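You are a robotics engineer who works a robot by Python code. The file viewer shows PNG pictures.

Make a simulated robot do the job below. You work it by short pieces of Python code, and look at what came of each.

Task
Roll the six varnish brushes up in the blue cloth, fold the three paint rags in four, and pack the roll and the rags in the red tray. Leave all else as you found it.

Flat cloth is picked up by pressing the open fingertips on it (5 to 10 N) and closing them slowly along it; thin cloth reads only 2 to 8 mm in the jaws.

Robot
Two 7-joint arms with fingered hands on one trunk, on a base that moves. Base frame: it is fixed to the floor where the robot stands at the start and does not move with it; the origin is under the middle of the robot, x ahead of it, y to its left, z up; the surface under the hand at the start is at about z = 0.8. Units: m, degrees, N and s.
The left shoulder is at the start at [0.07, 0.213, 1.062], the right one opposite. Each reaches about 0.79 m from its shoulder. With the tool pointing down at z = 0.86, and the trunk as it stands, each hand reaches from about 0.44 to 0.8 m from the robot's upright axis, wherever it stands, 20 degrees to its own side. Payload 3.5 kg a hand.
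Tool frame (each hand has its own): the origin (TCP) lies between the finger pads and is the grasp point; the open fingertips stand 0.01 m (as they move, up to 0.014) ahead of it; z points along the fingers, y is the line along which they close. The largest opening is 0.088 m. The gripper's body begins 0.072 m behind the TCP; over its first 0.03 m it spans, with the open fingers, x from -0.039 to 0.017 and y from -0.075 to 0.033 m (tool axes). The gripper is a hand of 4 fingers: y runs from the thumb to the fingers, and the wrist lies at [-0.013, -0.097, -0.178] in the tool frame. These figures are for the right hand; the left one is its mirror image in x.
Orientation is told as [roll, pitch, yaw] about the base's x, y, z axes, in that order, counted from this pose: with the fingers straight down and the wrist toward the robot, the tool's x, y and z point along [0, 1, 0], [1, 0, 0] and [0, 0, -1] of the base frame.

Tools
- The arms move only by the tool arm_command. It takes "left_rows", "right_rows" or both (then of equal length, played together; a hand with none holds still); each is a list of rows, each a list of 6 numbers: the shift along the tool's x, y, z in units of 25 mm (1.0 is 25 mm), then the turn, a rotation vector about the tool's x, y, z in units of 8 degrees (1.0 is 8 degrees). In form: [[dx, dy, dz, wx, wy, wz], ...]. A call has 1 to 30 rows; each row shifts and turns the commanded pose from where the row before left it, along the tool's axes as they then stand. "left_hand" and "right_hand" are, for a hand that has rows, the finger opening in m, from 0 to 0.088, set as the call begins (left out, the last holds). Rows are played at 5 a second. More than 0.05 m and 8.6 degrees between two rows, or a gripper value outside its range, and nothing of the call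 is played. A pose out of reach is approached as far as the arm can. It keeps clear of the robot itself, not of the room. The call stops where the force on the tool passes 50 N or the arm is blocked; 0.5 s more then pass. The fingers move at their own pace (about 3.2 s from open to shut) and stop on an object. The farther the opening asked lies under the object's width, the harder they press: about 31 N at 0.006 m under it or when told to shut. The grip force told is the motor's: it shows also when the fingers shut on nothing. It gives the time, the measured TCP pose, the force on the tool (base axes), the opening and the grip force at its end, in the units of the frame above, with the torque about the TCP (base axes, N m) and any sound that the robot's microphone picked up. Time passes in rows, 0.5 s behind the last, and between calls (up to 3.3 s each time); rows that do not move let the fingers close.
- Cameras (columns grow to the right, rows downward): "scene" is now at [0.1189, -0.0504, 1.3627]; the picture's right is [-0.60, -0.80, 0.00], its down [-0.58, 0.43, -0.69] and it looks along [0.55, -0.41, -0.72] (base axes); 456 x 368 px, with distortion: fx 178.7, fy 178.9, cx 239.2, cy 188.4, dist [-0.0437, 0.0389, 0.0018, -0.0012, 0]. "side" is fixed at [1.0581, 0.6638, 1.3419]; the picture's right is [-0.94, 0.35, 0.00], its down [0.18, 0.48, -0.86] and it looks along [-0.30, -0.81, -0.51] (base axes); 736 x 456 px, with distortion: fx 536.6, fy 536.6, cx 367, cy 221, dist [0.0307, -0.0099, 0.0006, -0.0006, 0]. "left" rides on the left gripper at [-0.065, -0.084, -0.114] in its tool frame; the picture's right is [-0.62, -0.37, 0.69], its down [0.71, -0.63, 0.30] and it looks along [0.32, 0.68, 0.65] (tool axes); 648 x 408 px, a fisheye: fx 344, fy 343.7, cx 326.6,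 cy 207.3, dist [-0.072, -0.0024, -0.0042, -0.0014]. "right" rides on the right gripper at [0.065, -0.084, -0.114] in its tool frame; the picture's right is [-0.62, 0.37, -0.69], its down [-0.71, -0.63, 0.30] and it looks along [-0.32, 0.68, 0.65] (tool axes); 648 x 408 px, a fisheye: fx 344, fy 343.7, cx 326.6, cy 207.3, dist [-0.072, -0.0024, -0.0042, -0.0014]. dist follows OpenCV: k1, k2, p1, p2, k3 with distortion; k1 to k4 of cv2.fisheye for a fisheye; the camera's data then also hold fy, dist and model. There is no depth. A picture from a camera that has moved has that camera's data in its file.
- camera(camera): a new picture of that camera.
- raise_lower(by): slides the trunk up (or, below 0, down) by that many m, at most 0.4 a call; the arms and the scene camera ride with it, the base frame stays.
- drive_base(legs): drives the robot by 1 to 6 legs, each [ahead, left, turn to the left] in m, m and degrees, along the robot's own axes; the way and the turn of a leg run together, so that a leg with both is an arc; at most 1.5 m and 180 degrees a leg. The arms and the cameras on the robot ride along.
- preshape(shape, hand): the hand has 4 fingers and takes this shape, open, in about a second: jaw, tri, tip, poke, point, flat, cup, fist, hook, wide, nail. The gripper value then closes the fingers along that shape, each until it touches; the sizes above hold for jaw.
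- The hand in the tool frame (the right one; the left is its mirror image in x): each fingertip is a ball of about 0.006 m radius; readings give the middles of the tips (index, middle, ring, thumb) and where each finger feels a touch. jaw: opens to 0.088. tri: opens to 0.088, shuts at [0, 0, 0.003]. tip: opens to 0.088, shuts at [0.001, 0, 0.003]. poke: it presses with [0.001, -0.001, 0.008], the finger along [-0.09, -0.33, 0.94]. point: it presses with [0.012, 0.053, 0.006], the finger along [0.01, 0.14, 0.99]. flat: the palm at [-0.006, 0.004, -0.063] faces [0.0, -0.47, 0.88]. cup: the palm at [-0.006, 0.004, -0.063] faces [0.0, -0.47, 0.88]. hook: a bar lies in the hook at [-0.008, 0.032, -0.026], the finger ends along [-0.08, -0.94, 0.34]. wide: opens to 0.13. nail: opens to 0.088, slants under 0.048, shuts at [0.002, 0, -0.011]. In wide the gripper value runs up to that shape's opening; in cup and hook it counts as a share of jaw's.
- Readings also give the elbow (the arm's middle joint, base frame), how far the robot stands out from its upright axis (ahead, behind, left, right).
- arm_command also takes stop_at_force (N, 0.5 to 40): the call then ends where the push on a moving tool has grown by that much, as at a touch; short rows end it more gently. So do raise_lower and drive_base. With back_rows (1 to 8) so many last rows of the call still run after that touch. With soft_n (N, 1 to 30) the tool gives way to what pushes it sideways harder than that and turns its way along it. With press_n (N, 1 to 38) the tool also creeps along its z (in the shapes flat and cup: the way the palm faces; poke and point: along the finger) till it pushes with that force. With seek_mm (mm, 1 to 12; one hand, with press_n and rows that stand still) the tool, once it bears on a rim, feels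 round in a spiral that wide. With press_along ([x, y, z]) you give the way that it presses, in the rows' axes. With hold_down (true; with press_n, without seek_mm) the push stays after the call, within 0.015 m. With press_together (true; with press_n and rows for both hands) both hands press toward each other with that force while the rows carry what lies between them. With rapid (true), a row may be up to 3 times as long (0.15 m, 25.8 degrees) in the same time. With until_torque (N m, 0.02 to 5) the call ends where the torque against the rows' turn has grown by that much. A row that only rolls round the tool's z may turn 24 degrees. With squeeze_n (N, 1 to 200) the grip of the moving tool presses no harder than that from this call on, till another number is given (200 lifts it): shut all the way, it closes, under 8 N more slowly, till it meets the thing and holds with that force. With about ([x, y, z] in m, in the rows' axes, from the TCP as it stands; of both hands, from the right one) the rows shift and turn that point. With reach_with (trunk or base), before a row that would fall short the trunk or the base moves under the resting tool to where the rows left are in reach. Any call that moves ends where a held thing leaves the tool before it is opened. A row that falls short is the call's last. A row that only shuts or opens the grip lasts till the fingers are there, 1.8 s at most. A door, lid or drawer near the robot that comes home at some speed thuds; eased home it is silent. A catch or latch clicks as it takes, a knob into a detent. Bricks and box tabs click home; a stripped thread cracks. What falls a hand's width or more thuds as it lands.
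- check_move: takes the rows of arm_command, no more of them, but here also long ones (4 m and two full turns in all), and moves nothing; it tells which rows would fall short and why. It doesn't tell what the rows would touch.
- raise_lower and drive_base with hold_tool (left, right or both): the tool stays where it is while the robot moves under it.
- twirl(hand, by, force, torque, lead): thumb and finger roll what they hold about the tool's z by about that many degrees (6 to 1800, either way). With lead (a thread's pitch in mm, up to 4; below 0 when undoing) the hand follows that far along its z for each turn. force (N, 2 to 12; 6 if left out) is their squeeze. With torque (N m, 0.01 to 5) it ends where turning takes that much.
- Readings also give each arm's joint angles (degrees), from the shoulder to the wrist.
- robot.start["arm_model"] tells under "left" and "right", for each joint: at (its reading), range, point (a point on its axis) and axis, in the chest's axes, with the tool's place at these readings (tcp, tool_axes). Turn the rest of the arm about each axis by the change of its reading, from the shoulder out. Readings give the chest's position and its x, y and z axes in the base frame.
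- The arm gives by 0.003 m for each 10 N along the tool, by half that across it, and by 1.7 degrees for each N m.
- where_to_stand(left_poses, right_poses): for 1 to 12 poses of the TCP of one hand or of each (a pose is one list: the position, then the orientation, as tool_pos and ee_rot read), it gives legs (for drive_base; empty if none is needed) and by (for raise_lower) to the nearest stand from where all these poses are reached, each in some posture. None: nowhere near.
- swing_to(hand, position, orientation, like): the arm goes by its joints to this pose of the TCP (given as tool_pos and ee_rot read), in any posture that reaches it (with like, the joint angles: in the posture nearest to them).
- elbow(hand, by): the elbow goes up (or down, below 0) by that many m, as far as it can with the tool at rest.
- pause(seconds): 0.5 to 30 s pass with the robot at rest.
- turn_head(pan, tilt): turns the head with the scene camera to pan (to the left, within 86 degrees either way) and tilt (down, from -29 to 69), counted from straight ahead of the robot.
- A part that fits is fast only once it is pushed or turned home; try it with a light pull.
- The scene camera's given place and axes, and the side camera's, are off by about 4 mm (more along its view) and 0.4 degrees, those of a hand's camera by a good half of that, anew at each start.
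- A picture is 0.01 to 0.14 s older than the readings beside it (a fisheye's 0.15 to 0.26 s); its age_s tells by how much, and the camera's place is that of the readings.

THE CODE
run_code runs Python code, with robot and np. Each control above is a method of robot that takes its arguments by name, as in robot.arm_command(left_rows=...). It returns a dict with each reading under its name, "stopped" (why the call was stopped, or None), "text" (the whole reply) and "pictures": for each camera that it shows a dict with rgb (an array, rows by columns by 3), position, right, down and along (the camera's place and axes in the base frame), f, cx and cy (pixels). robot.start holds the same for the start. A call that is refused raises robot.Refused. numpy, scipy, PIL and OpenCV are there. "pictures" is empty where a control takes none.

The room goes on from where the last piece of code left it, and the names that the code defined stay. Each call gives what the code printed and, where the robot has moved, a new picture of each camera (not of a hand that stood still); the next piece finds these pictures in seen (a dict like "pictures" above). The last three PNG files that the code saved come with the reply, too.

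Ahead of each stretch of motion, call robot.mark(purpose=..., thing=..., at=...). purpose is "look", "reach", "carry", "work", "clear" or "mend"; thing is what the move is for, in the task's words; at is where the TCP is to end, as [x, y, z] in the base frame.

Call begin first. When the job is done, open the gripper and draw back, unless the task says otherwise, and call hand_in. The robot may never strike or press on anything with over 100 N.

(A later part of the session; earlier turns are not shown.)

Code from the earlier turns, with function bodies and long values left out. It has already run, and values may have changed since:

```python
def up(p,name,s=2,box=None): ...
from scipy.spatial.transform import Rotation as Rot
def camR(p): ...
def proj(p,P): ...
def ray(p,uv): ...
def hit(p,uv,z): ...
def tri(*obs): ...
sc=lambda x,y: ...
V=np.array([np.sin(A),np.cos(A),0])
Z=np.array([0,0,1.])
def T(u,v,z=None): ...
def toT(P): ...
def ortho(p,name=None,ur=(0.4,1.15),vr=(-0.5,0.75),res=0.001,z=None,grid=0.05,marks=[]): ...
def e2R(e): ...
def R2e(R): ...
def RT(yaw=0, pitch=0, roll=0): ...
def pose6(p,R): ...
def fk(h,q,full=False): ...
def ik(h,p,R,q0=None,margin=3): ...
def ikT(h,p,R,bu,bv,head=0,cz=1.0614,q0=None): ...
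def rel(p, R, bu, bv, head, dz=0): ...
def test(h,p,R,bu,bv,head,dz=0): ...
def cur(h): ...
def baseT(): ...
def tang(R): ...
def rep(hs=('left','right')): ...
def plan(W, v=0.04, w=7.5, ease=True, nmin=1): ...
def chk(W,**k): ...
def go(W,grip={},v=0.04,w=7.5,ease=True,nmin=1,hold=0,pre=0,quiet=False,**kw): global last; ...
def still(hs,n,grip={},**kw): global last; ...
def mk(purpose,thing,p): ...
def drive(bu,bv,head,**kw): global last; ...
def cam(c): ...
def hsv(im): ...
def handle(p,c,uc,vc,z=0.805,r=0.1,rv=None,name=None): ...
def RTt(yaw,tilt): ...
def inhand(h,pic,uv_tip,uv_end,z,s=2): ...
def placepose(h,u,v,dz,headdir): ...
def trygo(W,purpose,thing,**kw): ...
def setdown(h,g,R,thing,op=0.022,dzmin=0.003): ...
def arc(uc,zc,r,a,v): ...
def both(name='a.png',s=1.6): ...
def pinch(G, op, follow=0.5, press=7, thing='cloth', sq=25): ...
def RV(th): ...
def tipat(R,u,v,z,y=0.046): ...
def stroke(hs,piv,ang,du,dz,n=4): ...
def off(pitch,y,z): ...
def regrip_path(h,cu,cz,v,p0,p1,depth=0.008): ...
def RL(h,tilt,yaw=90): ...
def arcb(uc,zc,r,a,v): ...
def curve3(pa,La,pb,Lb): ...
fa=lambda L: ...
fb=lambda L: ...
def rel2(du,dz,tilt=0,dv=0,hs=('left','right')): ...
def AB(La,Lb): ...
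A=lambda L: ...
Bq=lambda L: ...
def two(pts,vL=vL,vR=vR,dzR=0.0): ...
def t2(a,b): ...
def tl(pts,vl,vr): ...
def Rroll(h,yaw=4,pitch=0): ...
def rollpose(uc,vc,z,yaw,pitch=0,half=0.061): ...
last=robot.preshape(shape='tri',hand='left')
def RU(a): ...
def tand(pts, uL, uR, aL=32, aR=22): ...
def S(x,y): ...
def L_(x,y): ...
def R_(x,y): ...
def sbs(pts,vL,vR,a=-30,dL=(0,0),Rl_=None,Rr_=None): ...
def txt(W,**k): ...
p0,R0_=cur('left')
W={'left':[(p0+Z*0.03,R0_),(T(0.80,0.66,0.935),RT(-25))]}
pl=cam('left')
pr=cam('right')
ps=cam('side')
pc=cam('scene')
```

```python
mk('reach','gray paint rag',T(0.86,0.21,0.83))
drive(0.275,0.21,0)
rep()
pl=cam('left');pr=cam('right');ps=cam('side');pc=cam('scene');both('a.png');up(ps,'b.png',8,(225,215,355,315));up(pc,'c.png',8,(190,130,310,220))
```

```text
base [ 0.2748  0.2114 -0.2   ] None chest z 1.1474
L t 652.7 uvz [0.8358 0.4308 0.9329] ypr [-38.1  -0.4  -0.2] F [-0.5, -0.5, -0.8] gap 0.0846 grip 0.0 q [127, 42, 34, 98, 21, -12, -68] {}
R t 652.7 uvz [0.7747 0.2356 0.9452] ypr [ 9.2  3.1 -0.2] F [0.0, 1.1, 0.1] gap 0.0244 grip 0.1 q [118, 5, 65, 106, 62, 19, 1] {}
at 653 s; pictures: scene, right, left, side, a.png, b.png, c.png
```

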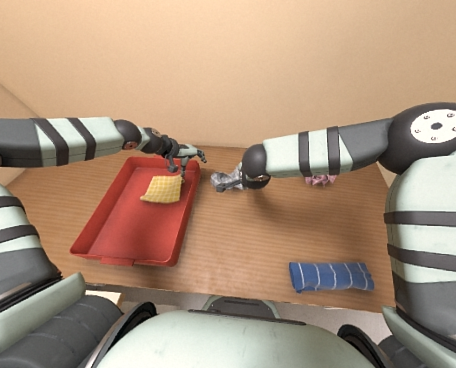

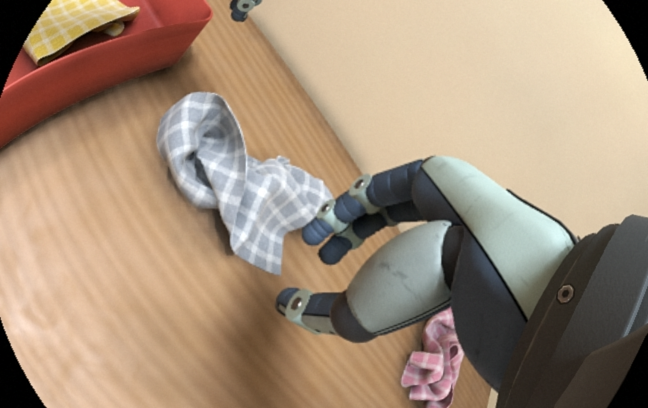

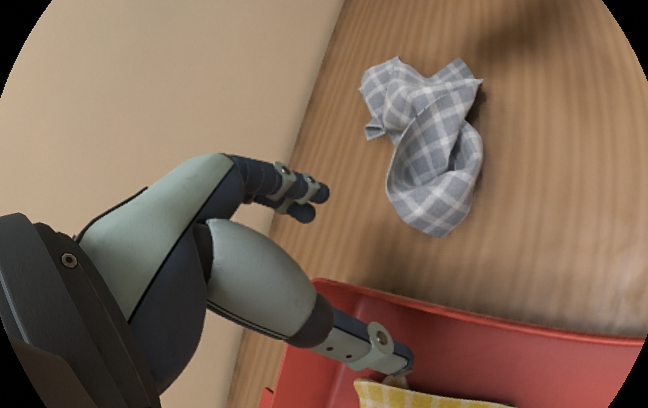

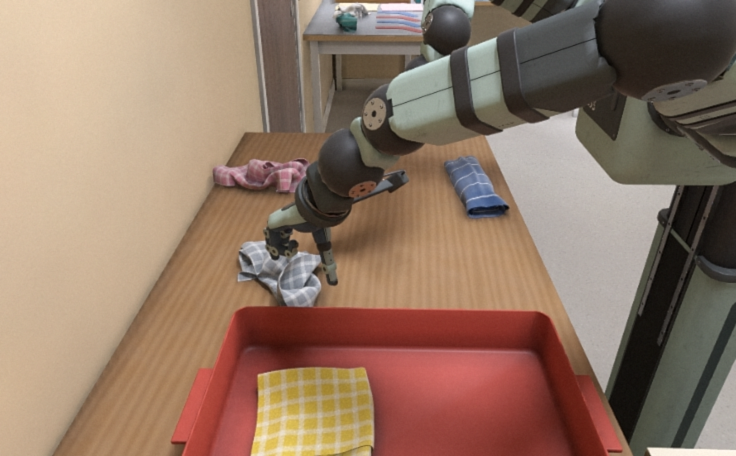

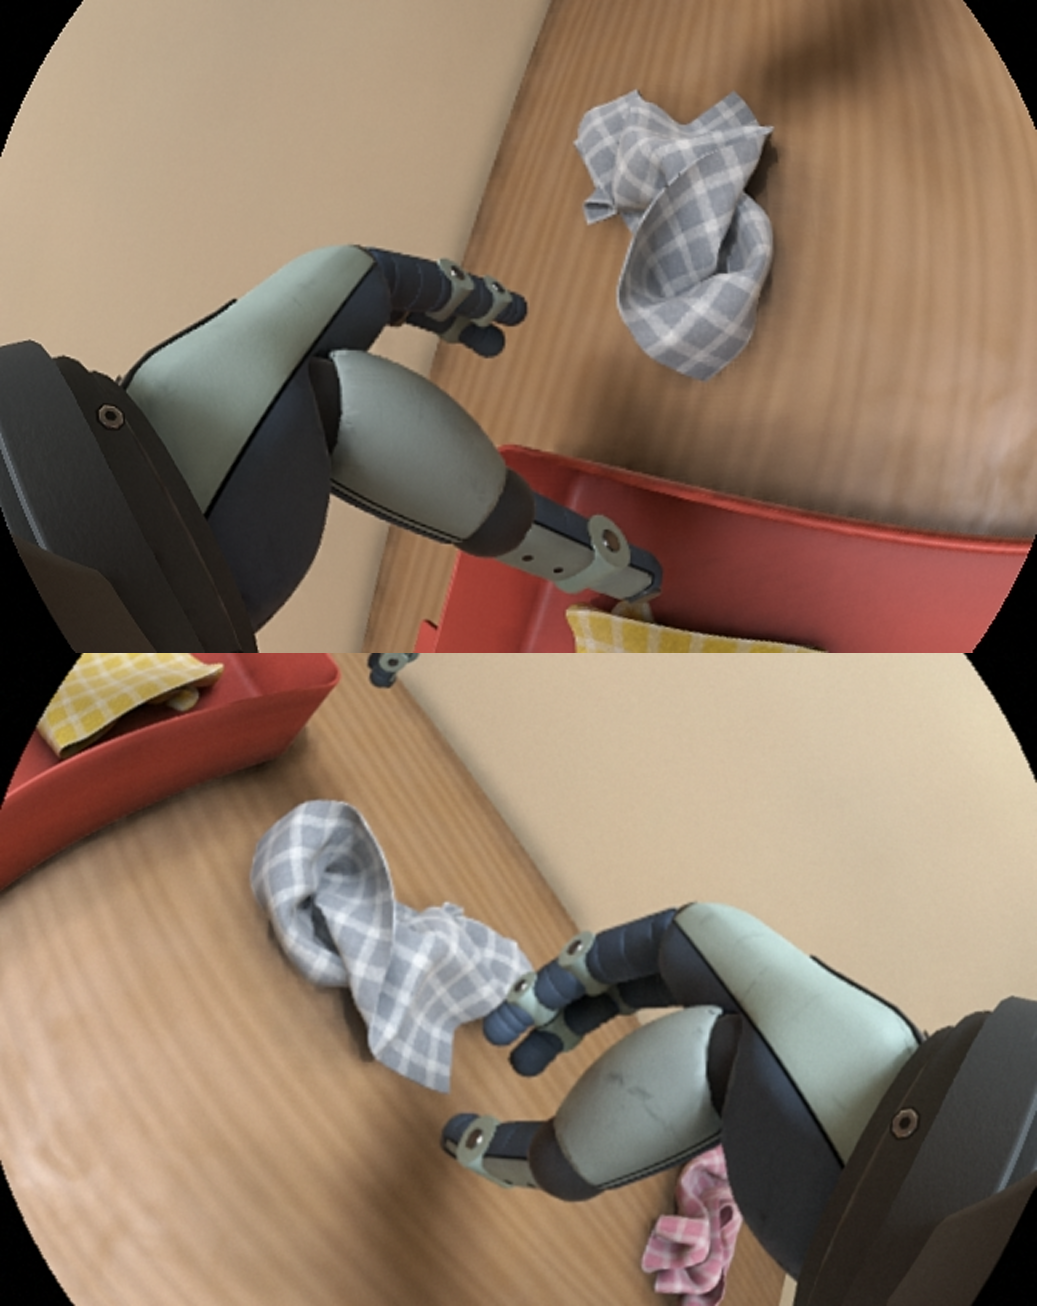

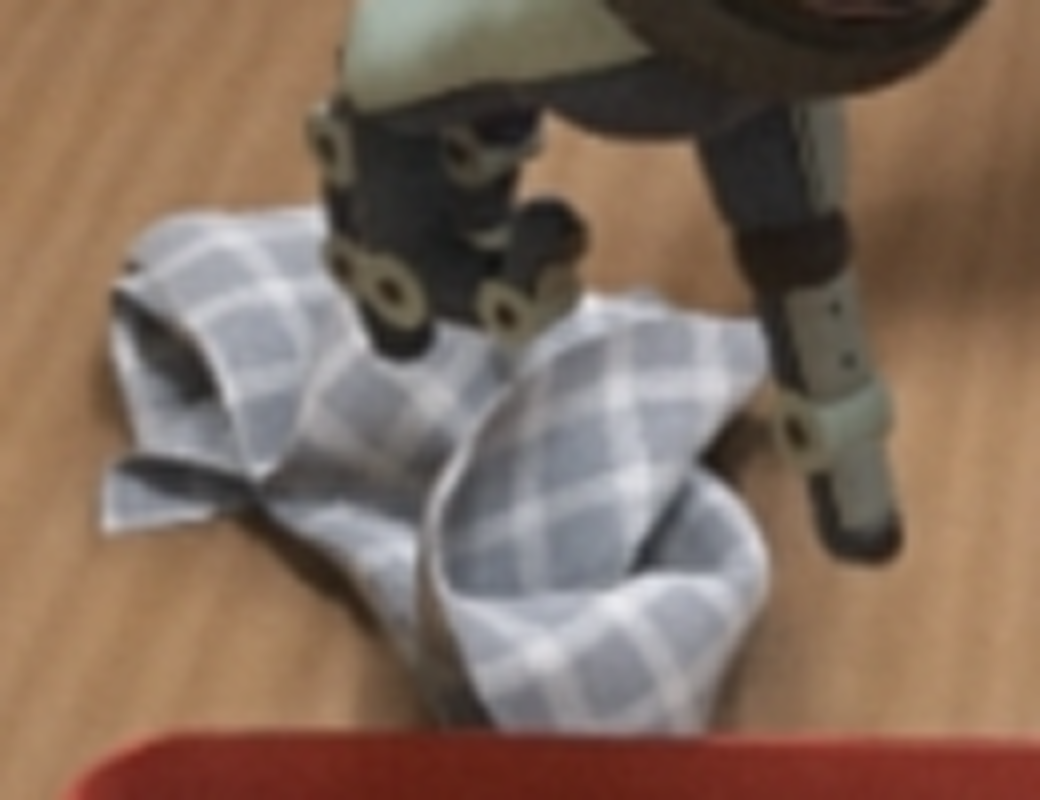

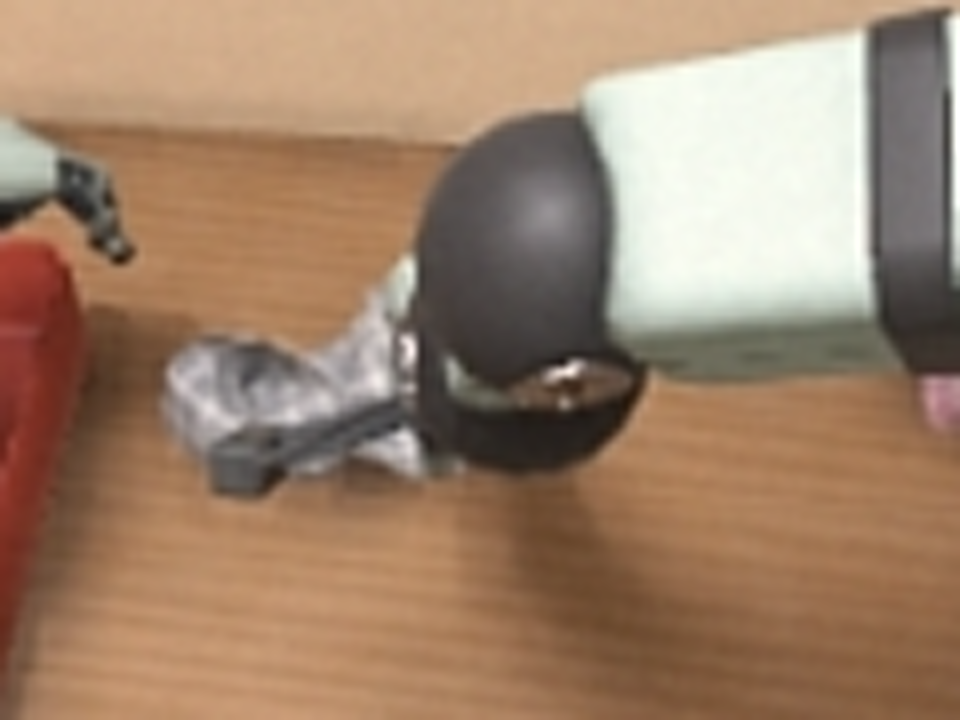

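```python
up(pl,'a.png',6,(345,45,500,245));up(pr,'b.png',5,(140,80,360,290));up(pr,'c.png',7,(10,0,170,80))
print('A1',t2((734,92),(447,1092)),'A2',t2((773,128),(370,1048)))
```

```text
A1 (array([0.877 , 0.1887, 0.7907]), array([0.002, 0.002])) A2 (array([0.8339, 0.2466, 0.8174]), array([0.0016, 0.0016]))
at 653 s; pictures: a.png, b.png, c.png
```

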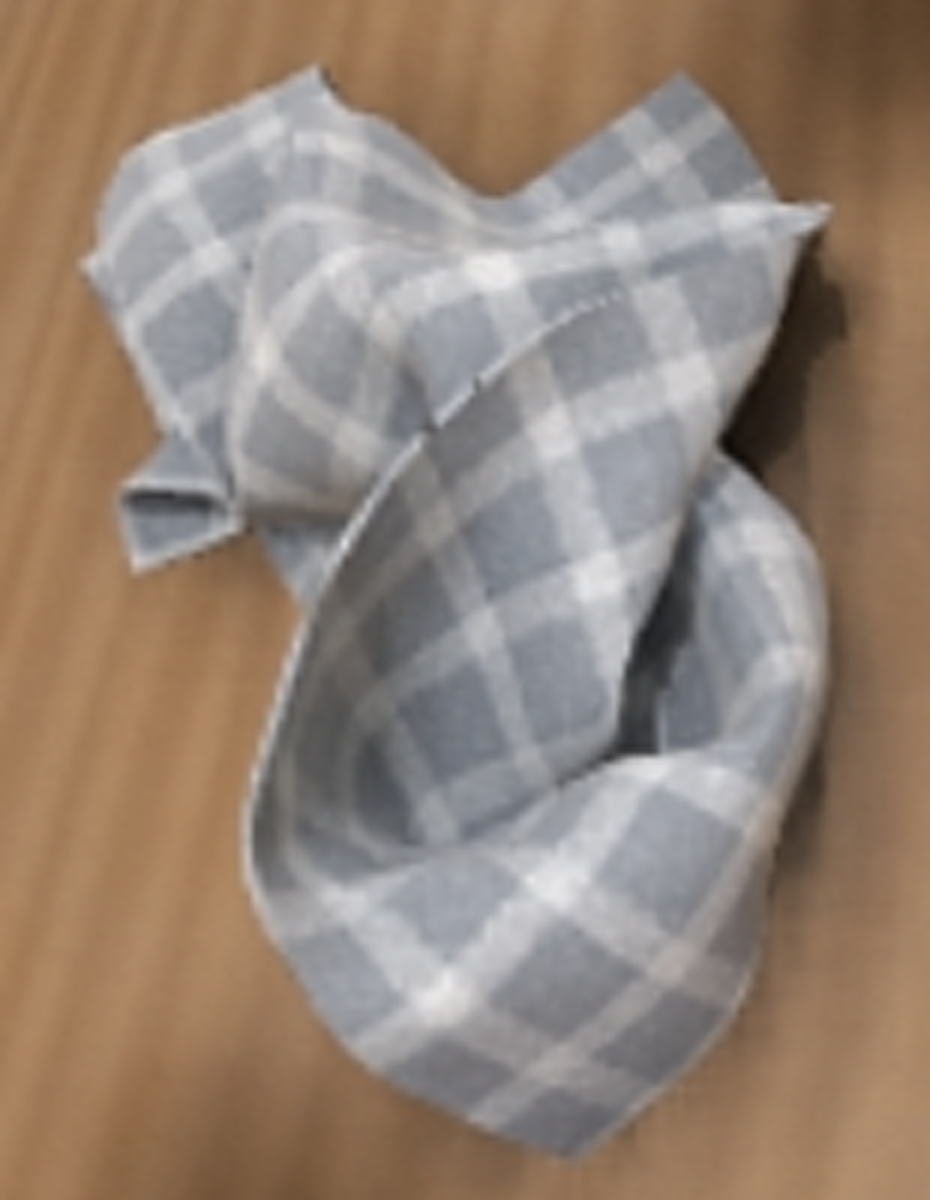

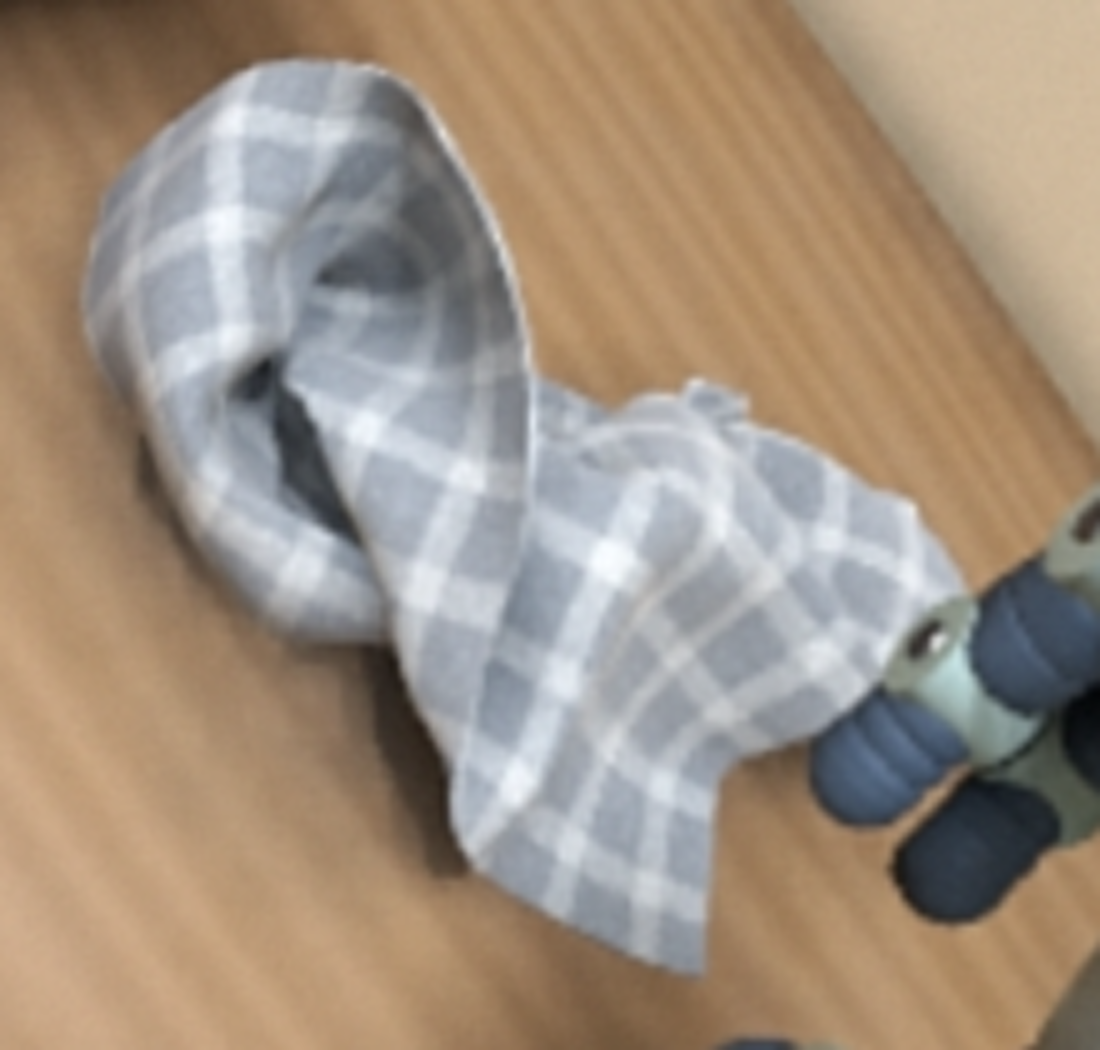

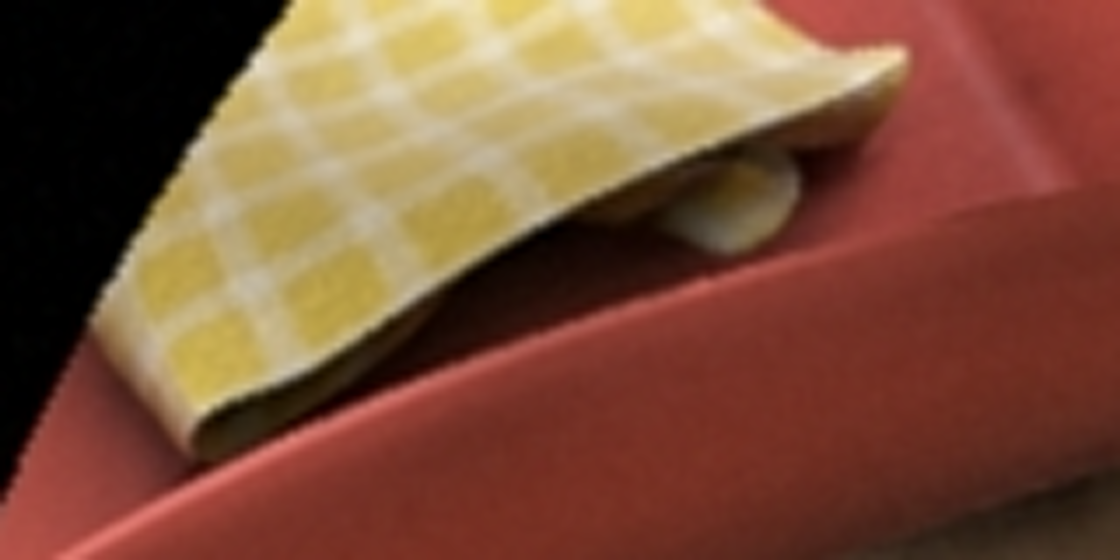

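```python
A=toT(hit(pr,(447/1.6,(1092-653)/1.6),0.800));A2=toT(hit(pl,(734/1.6,92/1.6),0.800));print(A,A2)
Rp=RT(72,2.5);d=np.array([np.cos(np.radians(78)),np.sin(np.radians(78))])
c=(A[:2]+A2[:2])/2+d*0.029
p=T(c[0],c[1],0.8112)
W={'right':[(T(0.835,0.20,0.905),RT(45,3)),(p+Z*0.045-V*0.008,Rp),(p+Z*0.012,Rp)]}
print(txt(W,v=0.025))
ok=trygo(W,'reach','gray paint rag',grip={'right':0.029},v=[0.03,0.025,0.012])
pl=cam('left');pr=cam('right');both('a.png')
```

```text
[0.8722 0.1911 0.8   ] [0.8696 0.1991 0.8   ]
10 rows: every row is in reach
R t 656.3 uvz [0.8764 0.2229 0.824 ] ypr [72.   2.5  0.2] F [-0.1, 0.7, 0.2] gap 0.0282 grip 0.0 q [95, 7, 47, 58, 10, -28, -84] {}
at 656 s; pictures: scene, right, side, a.png
```

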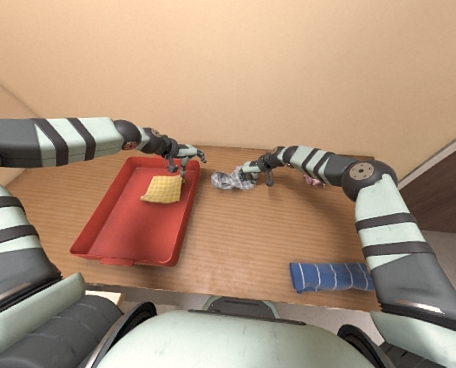

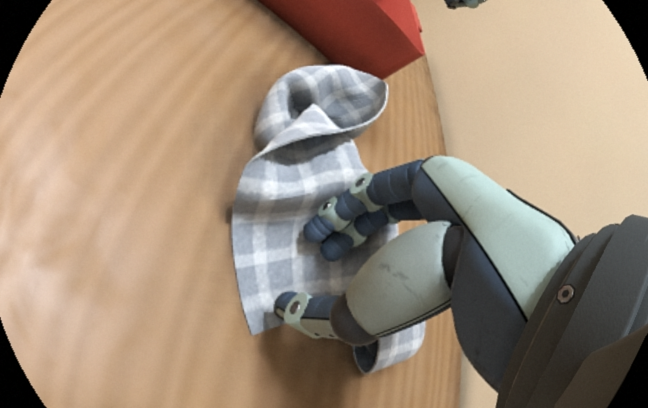

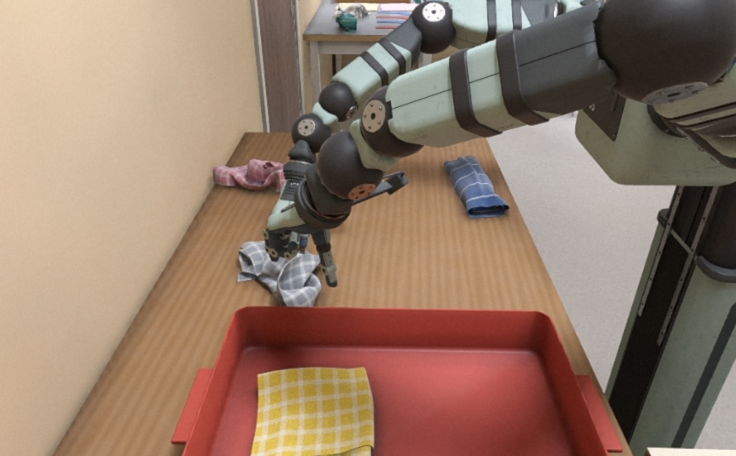

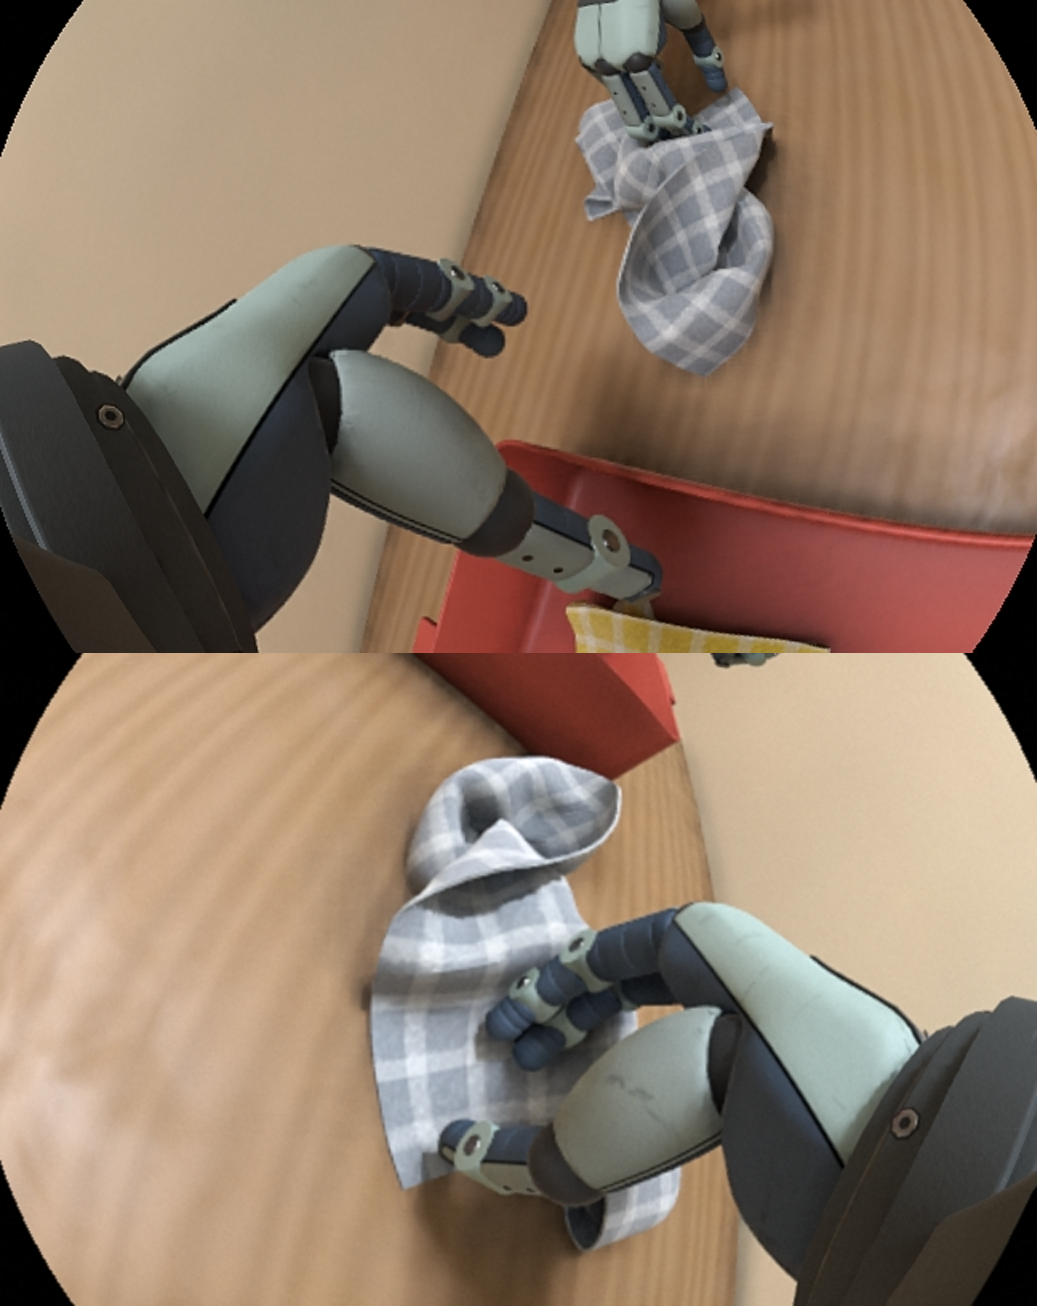

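```python
p=T(0.877,0.2265,0.8115)
mk('work','gray paint rag',p)
pinch({'right':(p,Rp)},0.029,follow=0.15,press=6,sq=14)
W={'right':[(T(0.876,0.229,0.835),Rp),(T(0.86,0.225,0.885),RT(60))]}
ok=trygo(W,'work','gray paint rag',v=0.014)
pl=cam('left');pr=cam('right');both('a.png')
```

```text
R t 658.0 uvz [0.8772 0.227  0.8094] ypr [72.   2.6 -0.3] F [-1.0, 0.5, 7.2] gap 0.0288 grip 0.0 q [92, 6, 46, 56, 8, -28, -84] {}
R t 662.0 uvz [0.8797 0.232  0.809 ] ypr [72.   2.6 -0.4] F [-1.3, -0.5, 6.6] gap 0.0 grip 14.0 q [92, 5, 46, 54, 8, -28, -84] {}
right [[0.006, -0.0003, 0.003], [-0.0084, -0.0041, 0.0039], [-0.0213, -0.0039, -0.0548], [-0.0004, -0.0038, 0.003]]
R t 664.4 uvz [0.8595 0.2269 0.8812] ypr [60.2 -0.2  0.2] F [-0.1, 0.7, -0.4] gap 0.0 grip 3.0 q [106, 10, 49, 75, 18, -16, -70] {}
at 665 s; pictures: scene, right, side, a.png
```

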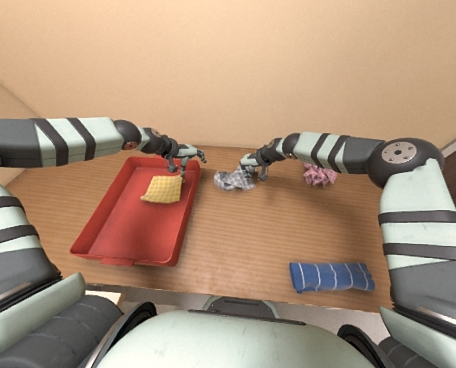

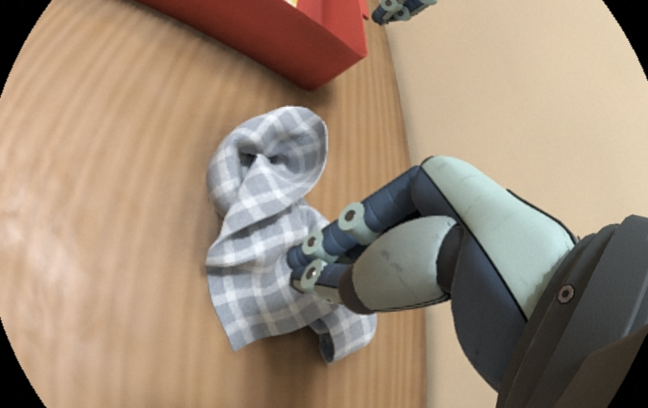

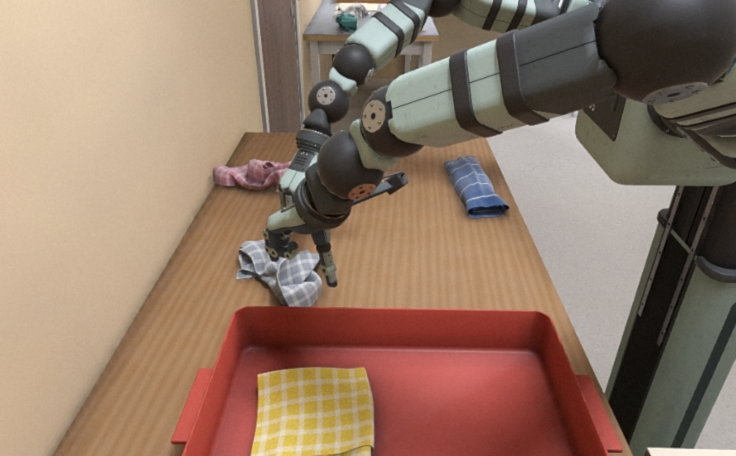

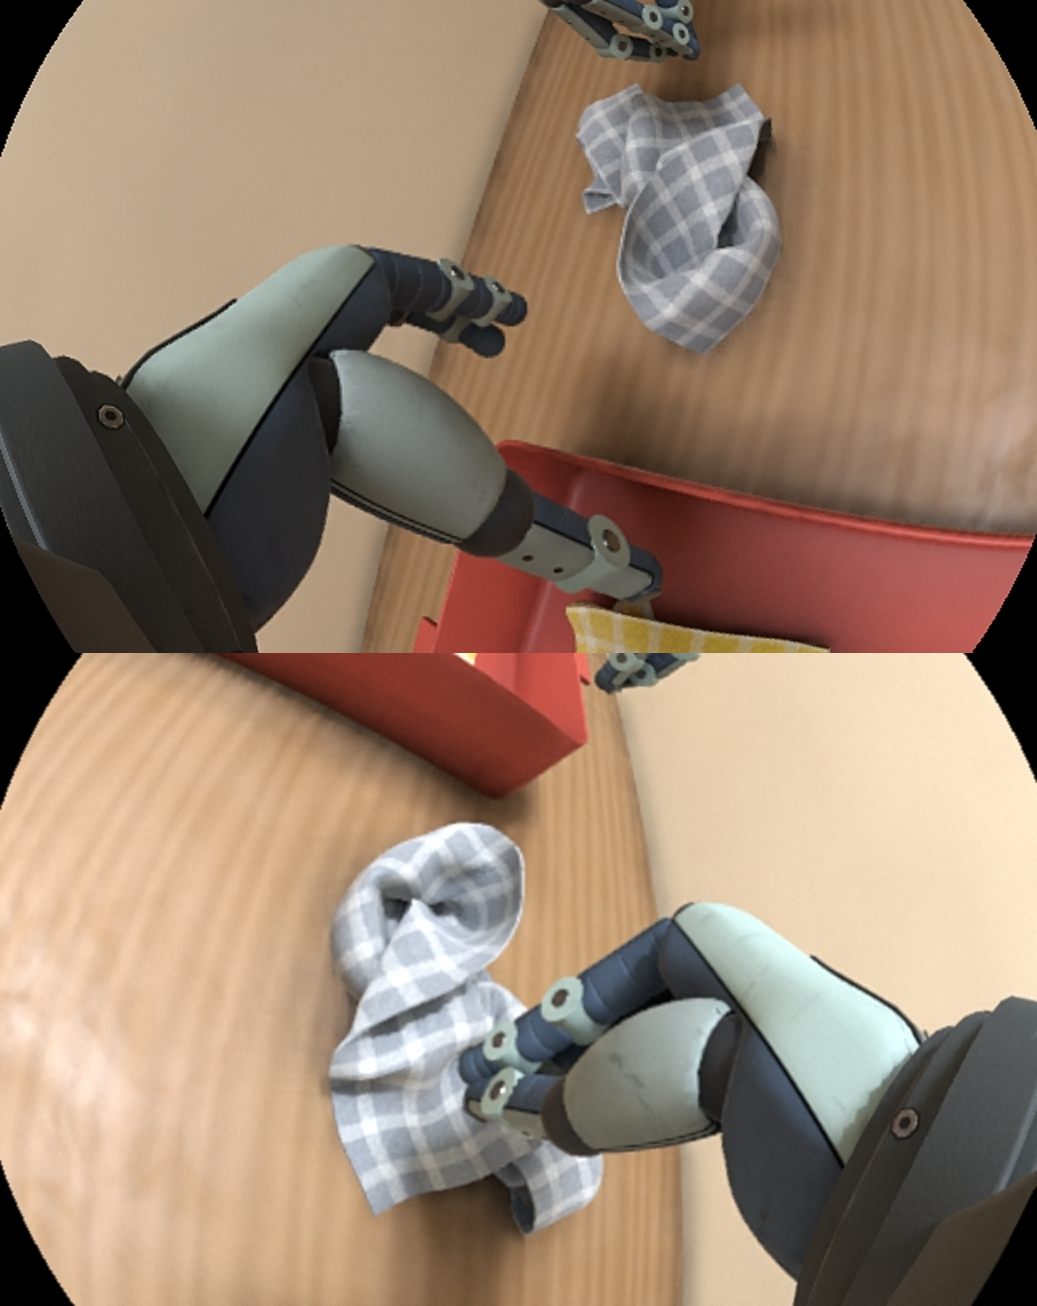

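```python
def cop(h,t0,f0):
    F=np.array(last[h+'_contact_force'])-f0;tq=np.array(last[h+'_torque'])-t0
    p,R=cur(h);Ft=R.T@F;Tt=R.T@tq
    # contact at tool z=+0.009
    y=(Tt[0]+0.009*Ft[1])/Ft[2];x=(0.009*Ft[0]-Tt[1])/Ft[2]
    return x,y,-Ft[2]
def press2(G,press=6):
    hs=list(G);base={h:(np.array(last[h+'_torque']),np.array(last[h+'_contact_force'])) for h in hs}
    go({h:[G[h]] for h in hs},v=0.007,quiet=True)
    still(hs,4,press_n=press,hold_down=True)
    for h in hs: print(h,'cop x,y,F',np.round(cop(h,*base[h]),4),'half',(last[h+'_finger_gap']+0.012)/2)
    return base
def close2(hs,op,follow=0.0,press=6,sq=14,dp={}):
    n=max(2,int(round((op+0.008)/0.0275*5)));W={}
    for h in hs:
        p,R=cur(h);f=follow[h] if isinstance(follow,dict) else follow
        R2=R@Rot.from_euler('x',dp.get(h,0),degrees=True).as_matrix()
        W[h]=[(p+R[:,1]*f*(op+0.006),R2)]
    go(W,grip={h:0 for h in hs},nmin=n,hold=2,ease=False,press_n=press,squeeze_n=sq)
    for h in hs: print(h,last[h+'_fingertips'])
A=toT(hit(pr,(375/1.6,(1214-653)/1.6),0.800));print(A,toT(hit(pl,(738/1.6,85/1.6),0.800)))
for q in [(350,1145),(470,1183),(505,1172)]: print(toT(hit(pr,(q[0]/1.6,(q[1]-653)/1.6),0.806)))
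Rp=RT(70,3.5);d=np.array([np.cos(np.radians(72)),np.sin(np.radians(72))])
c=A[:2]+d*0.036+np.array([0,0.002])
p=T(c[0],c[1],0.8115)
ok=trygo({'right':[(p+Z*0.035,Rp),(p+Z*0.005,Rp)]},'mend','gray paint rag',grip={'right':0.034},v=0.008,pre=1)
B0=press2({'right':(p,Rp)},7)
pl=cam('left');pr=cam('right');both('a.png')
```

```text
[0.8684 0.1876 0.8   ] [0.8669 0.1934 0.8   ]
[0.8526 0.2135 0.806 ]
[0.9115 0.2052 0.806 ]
[0.9318 0.2121 0.806 ]
R t 669.0 uvz [0.8784 0.2227 0.8162] ypr [69.6  3.5  0.2] F [-0.1, 0.7, 0.2] gap 0.0338 grip 0.2 q [94, 8, 45, 59, 7, -26, -81] {}
R t 670.6 uvz [0.8803 0.2242 0.8098] ypr [70.2  3.6 -0.3] F [-1.6, 0.5, 7.0] gap 0.0348 grip 0.0 q [93, 6, 45, 56, 6, -27, -82] {}
right cop x,y,F [-0.0052 -0.0231  6.8633] half 0.023399999999999997
at 671 s; pictures: scene, right, side, a.png
```

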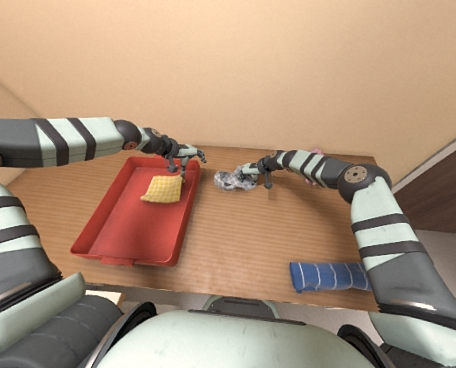

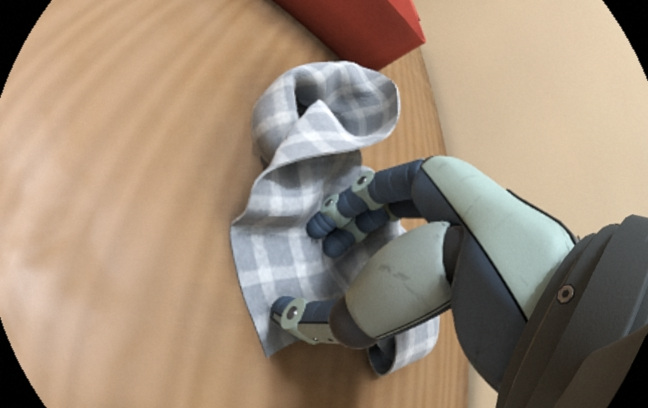

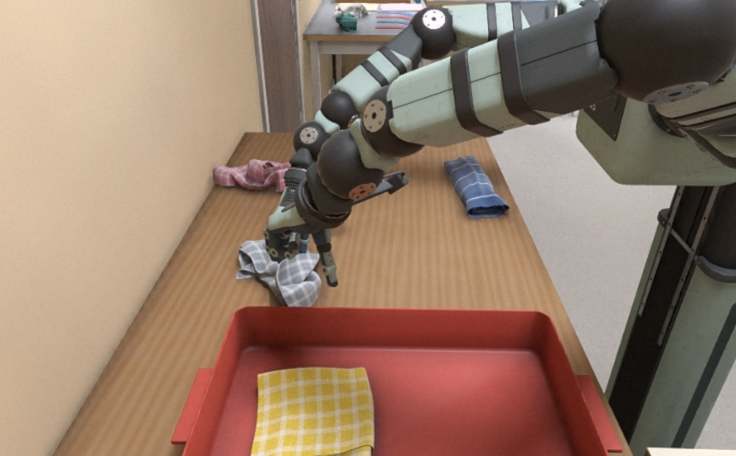

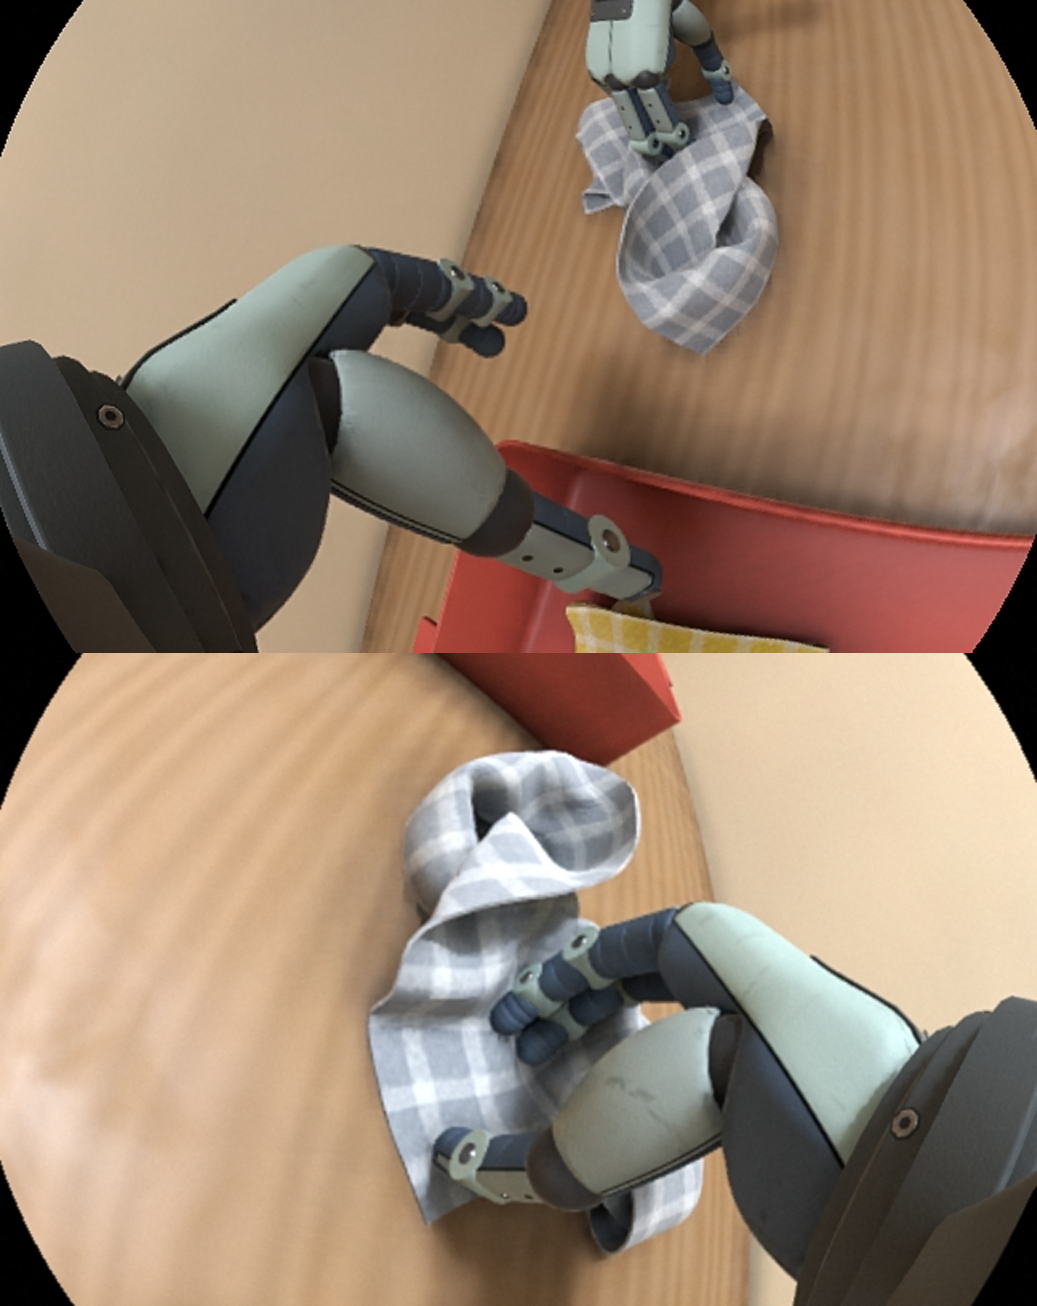

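```python
p0,_=cur('right')
go({'right':[(p0-Z*0.001,RT(70,0.7))]},nmin=2,hold=2,press_n=7,hold_down=True)
print(np.round(cop('right',*B0['right']),4),last['right_fingertips'])
```

```text
R t 672.3 uvz [0.8814 0.2254 0.8096] ypr [70.1  1.1 -0.1] F [-1.2, 0.8, 8.4] gap 0.031 grip 0.0 q [93, 4, 44, 54, 8, -28, -81] {}
[-0.0086 -0.0025  8.2126] [[0.007, 0.0232, 0.0026], [-0.0079, 0.0221, 0.0028], [-0.0211, -0.0053, -0.0456], [0.0004, -0.0229, 0.0035]]
at 672 s; pictures: scene, right, side
```

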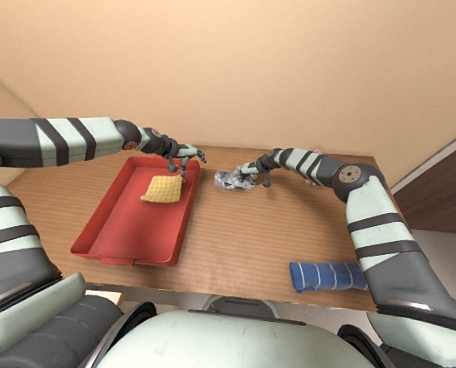

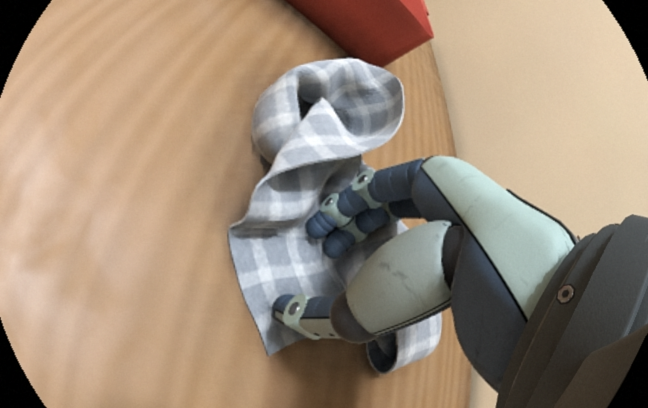

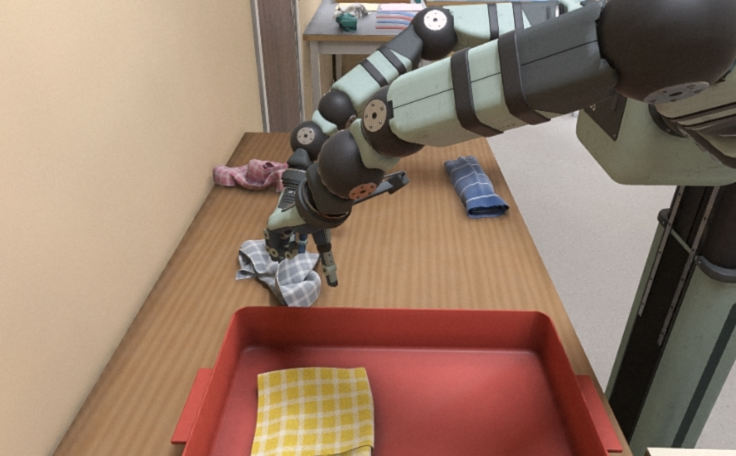

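```python
close2(['right'],0.034,follow=0.1,press=7)
W={'right':[(T(0.882,0.229,0.835),RT(70)),(T(0.862,0.225,0.885),RT(58))]}
ok=trygo(W,'work','gray paint rag',v=0.014)
pl=cam('left');pr=cam('right');both('a.png')
```

```text
R t 676.6 uvz [0.8827 0.2279 0.8083] ypr [70.1  0.7  0.1] F [-1.5, -0.4, 7.1] gap 0.0 grip 14.5 q [92, 3, 44, 52, 8, -29, -80] {}
right [[0.0085, -0.0015, 0.0016], [-0.0085, -0.0023, 0.0033], [-0.0213, -0.0043, -0.055], [-0.0001, -0.0012, 0.0013]]
R t 678.3 uvz [0.861  0.2254 0.8818] ypr [58.1 -0.  -0.1] F [-0.3, 1.1, -0.2] gap 0.0 grip 3.2 q [107, 10, 47, 76, 17, -15, -67] {}
at 679 s; pictures: scene, right, side, a.png
```

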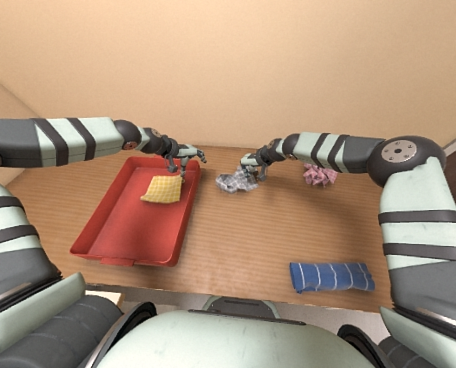

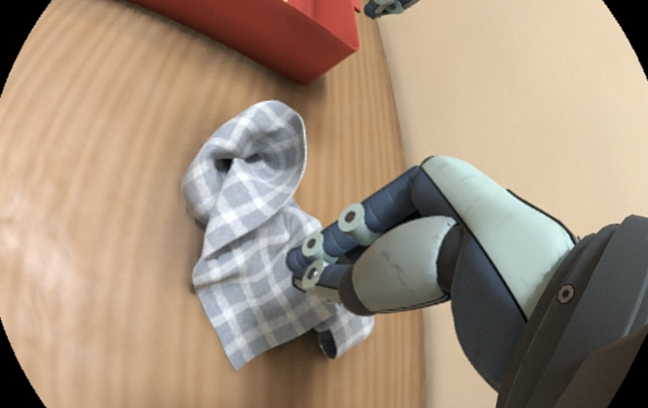

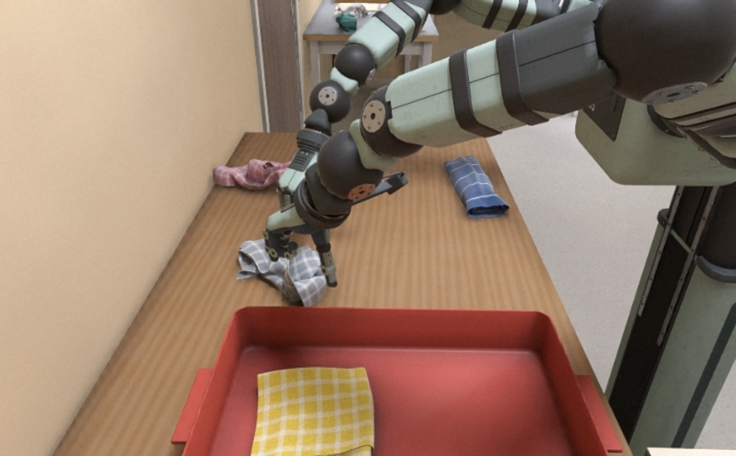

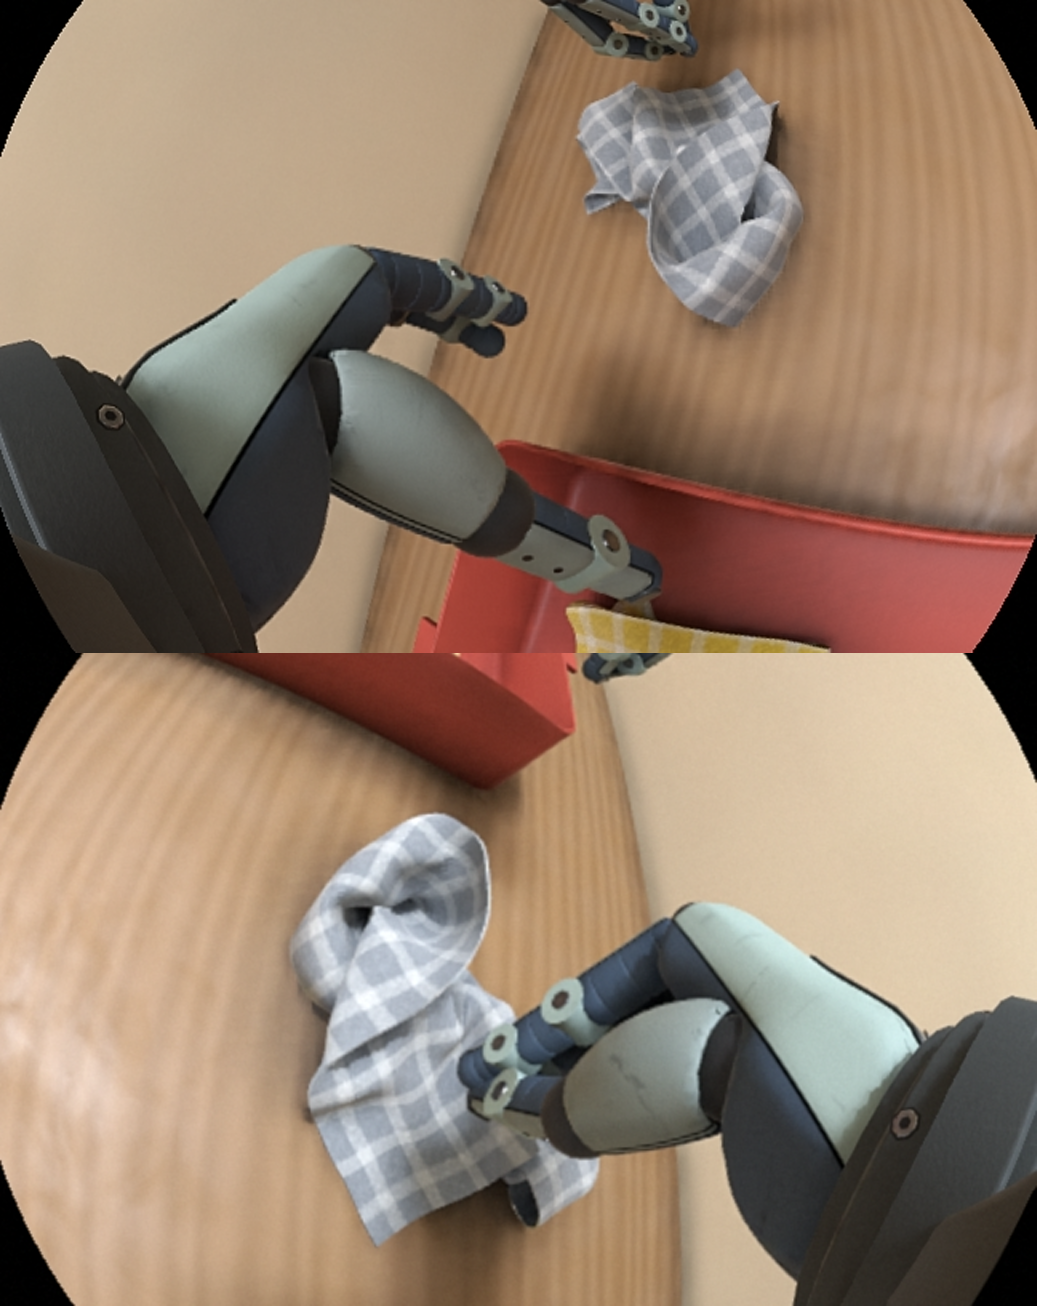

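```python
up(pl,'a.png',6,(350,35,515,215));up(pr,'b.png',4,(165,85,390,380));ps=cam('side');up(ps,'c.png',8,(225,215,355,315))
```

```text
at 679 s; pictures: a.png, b.png, c.png
```

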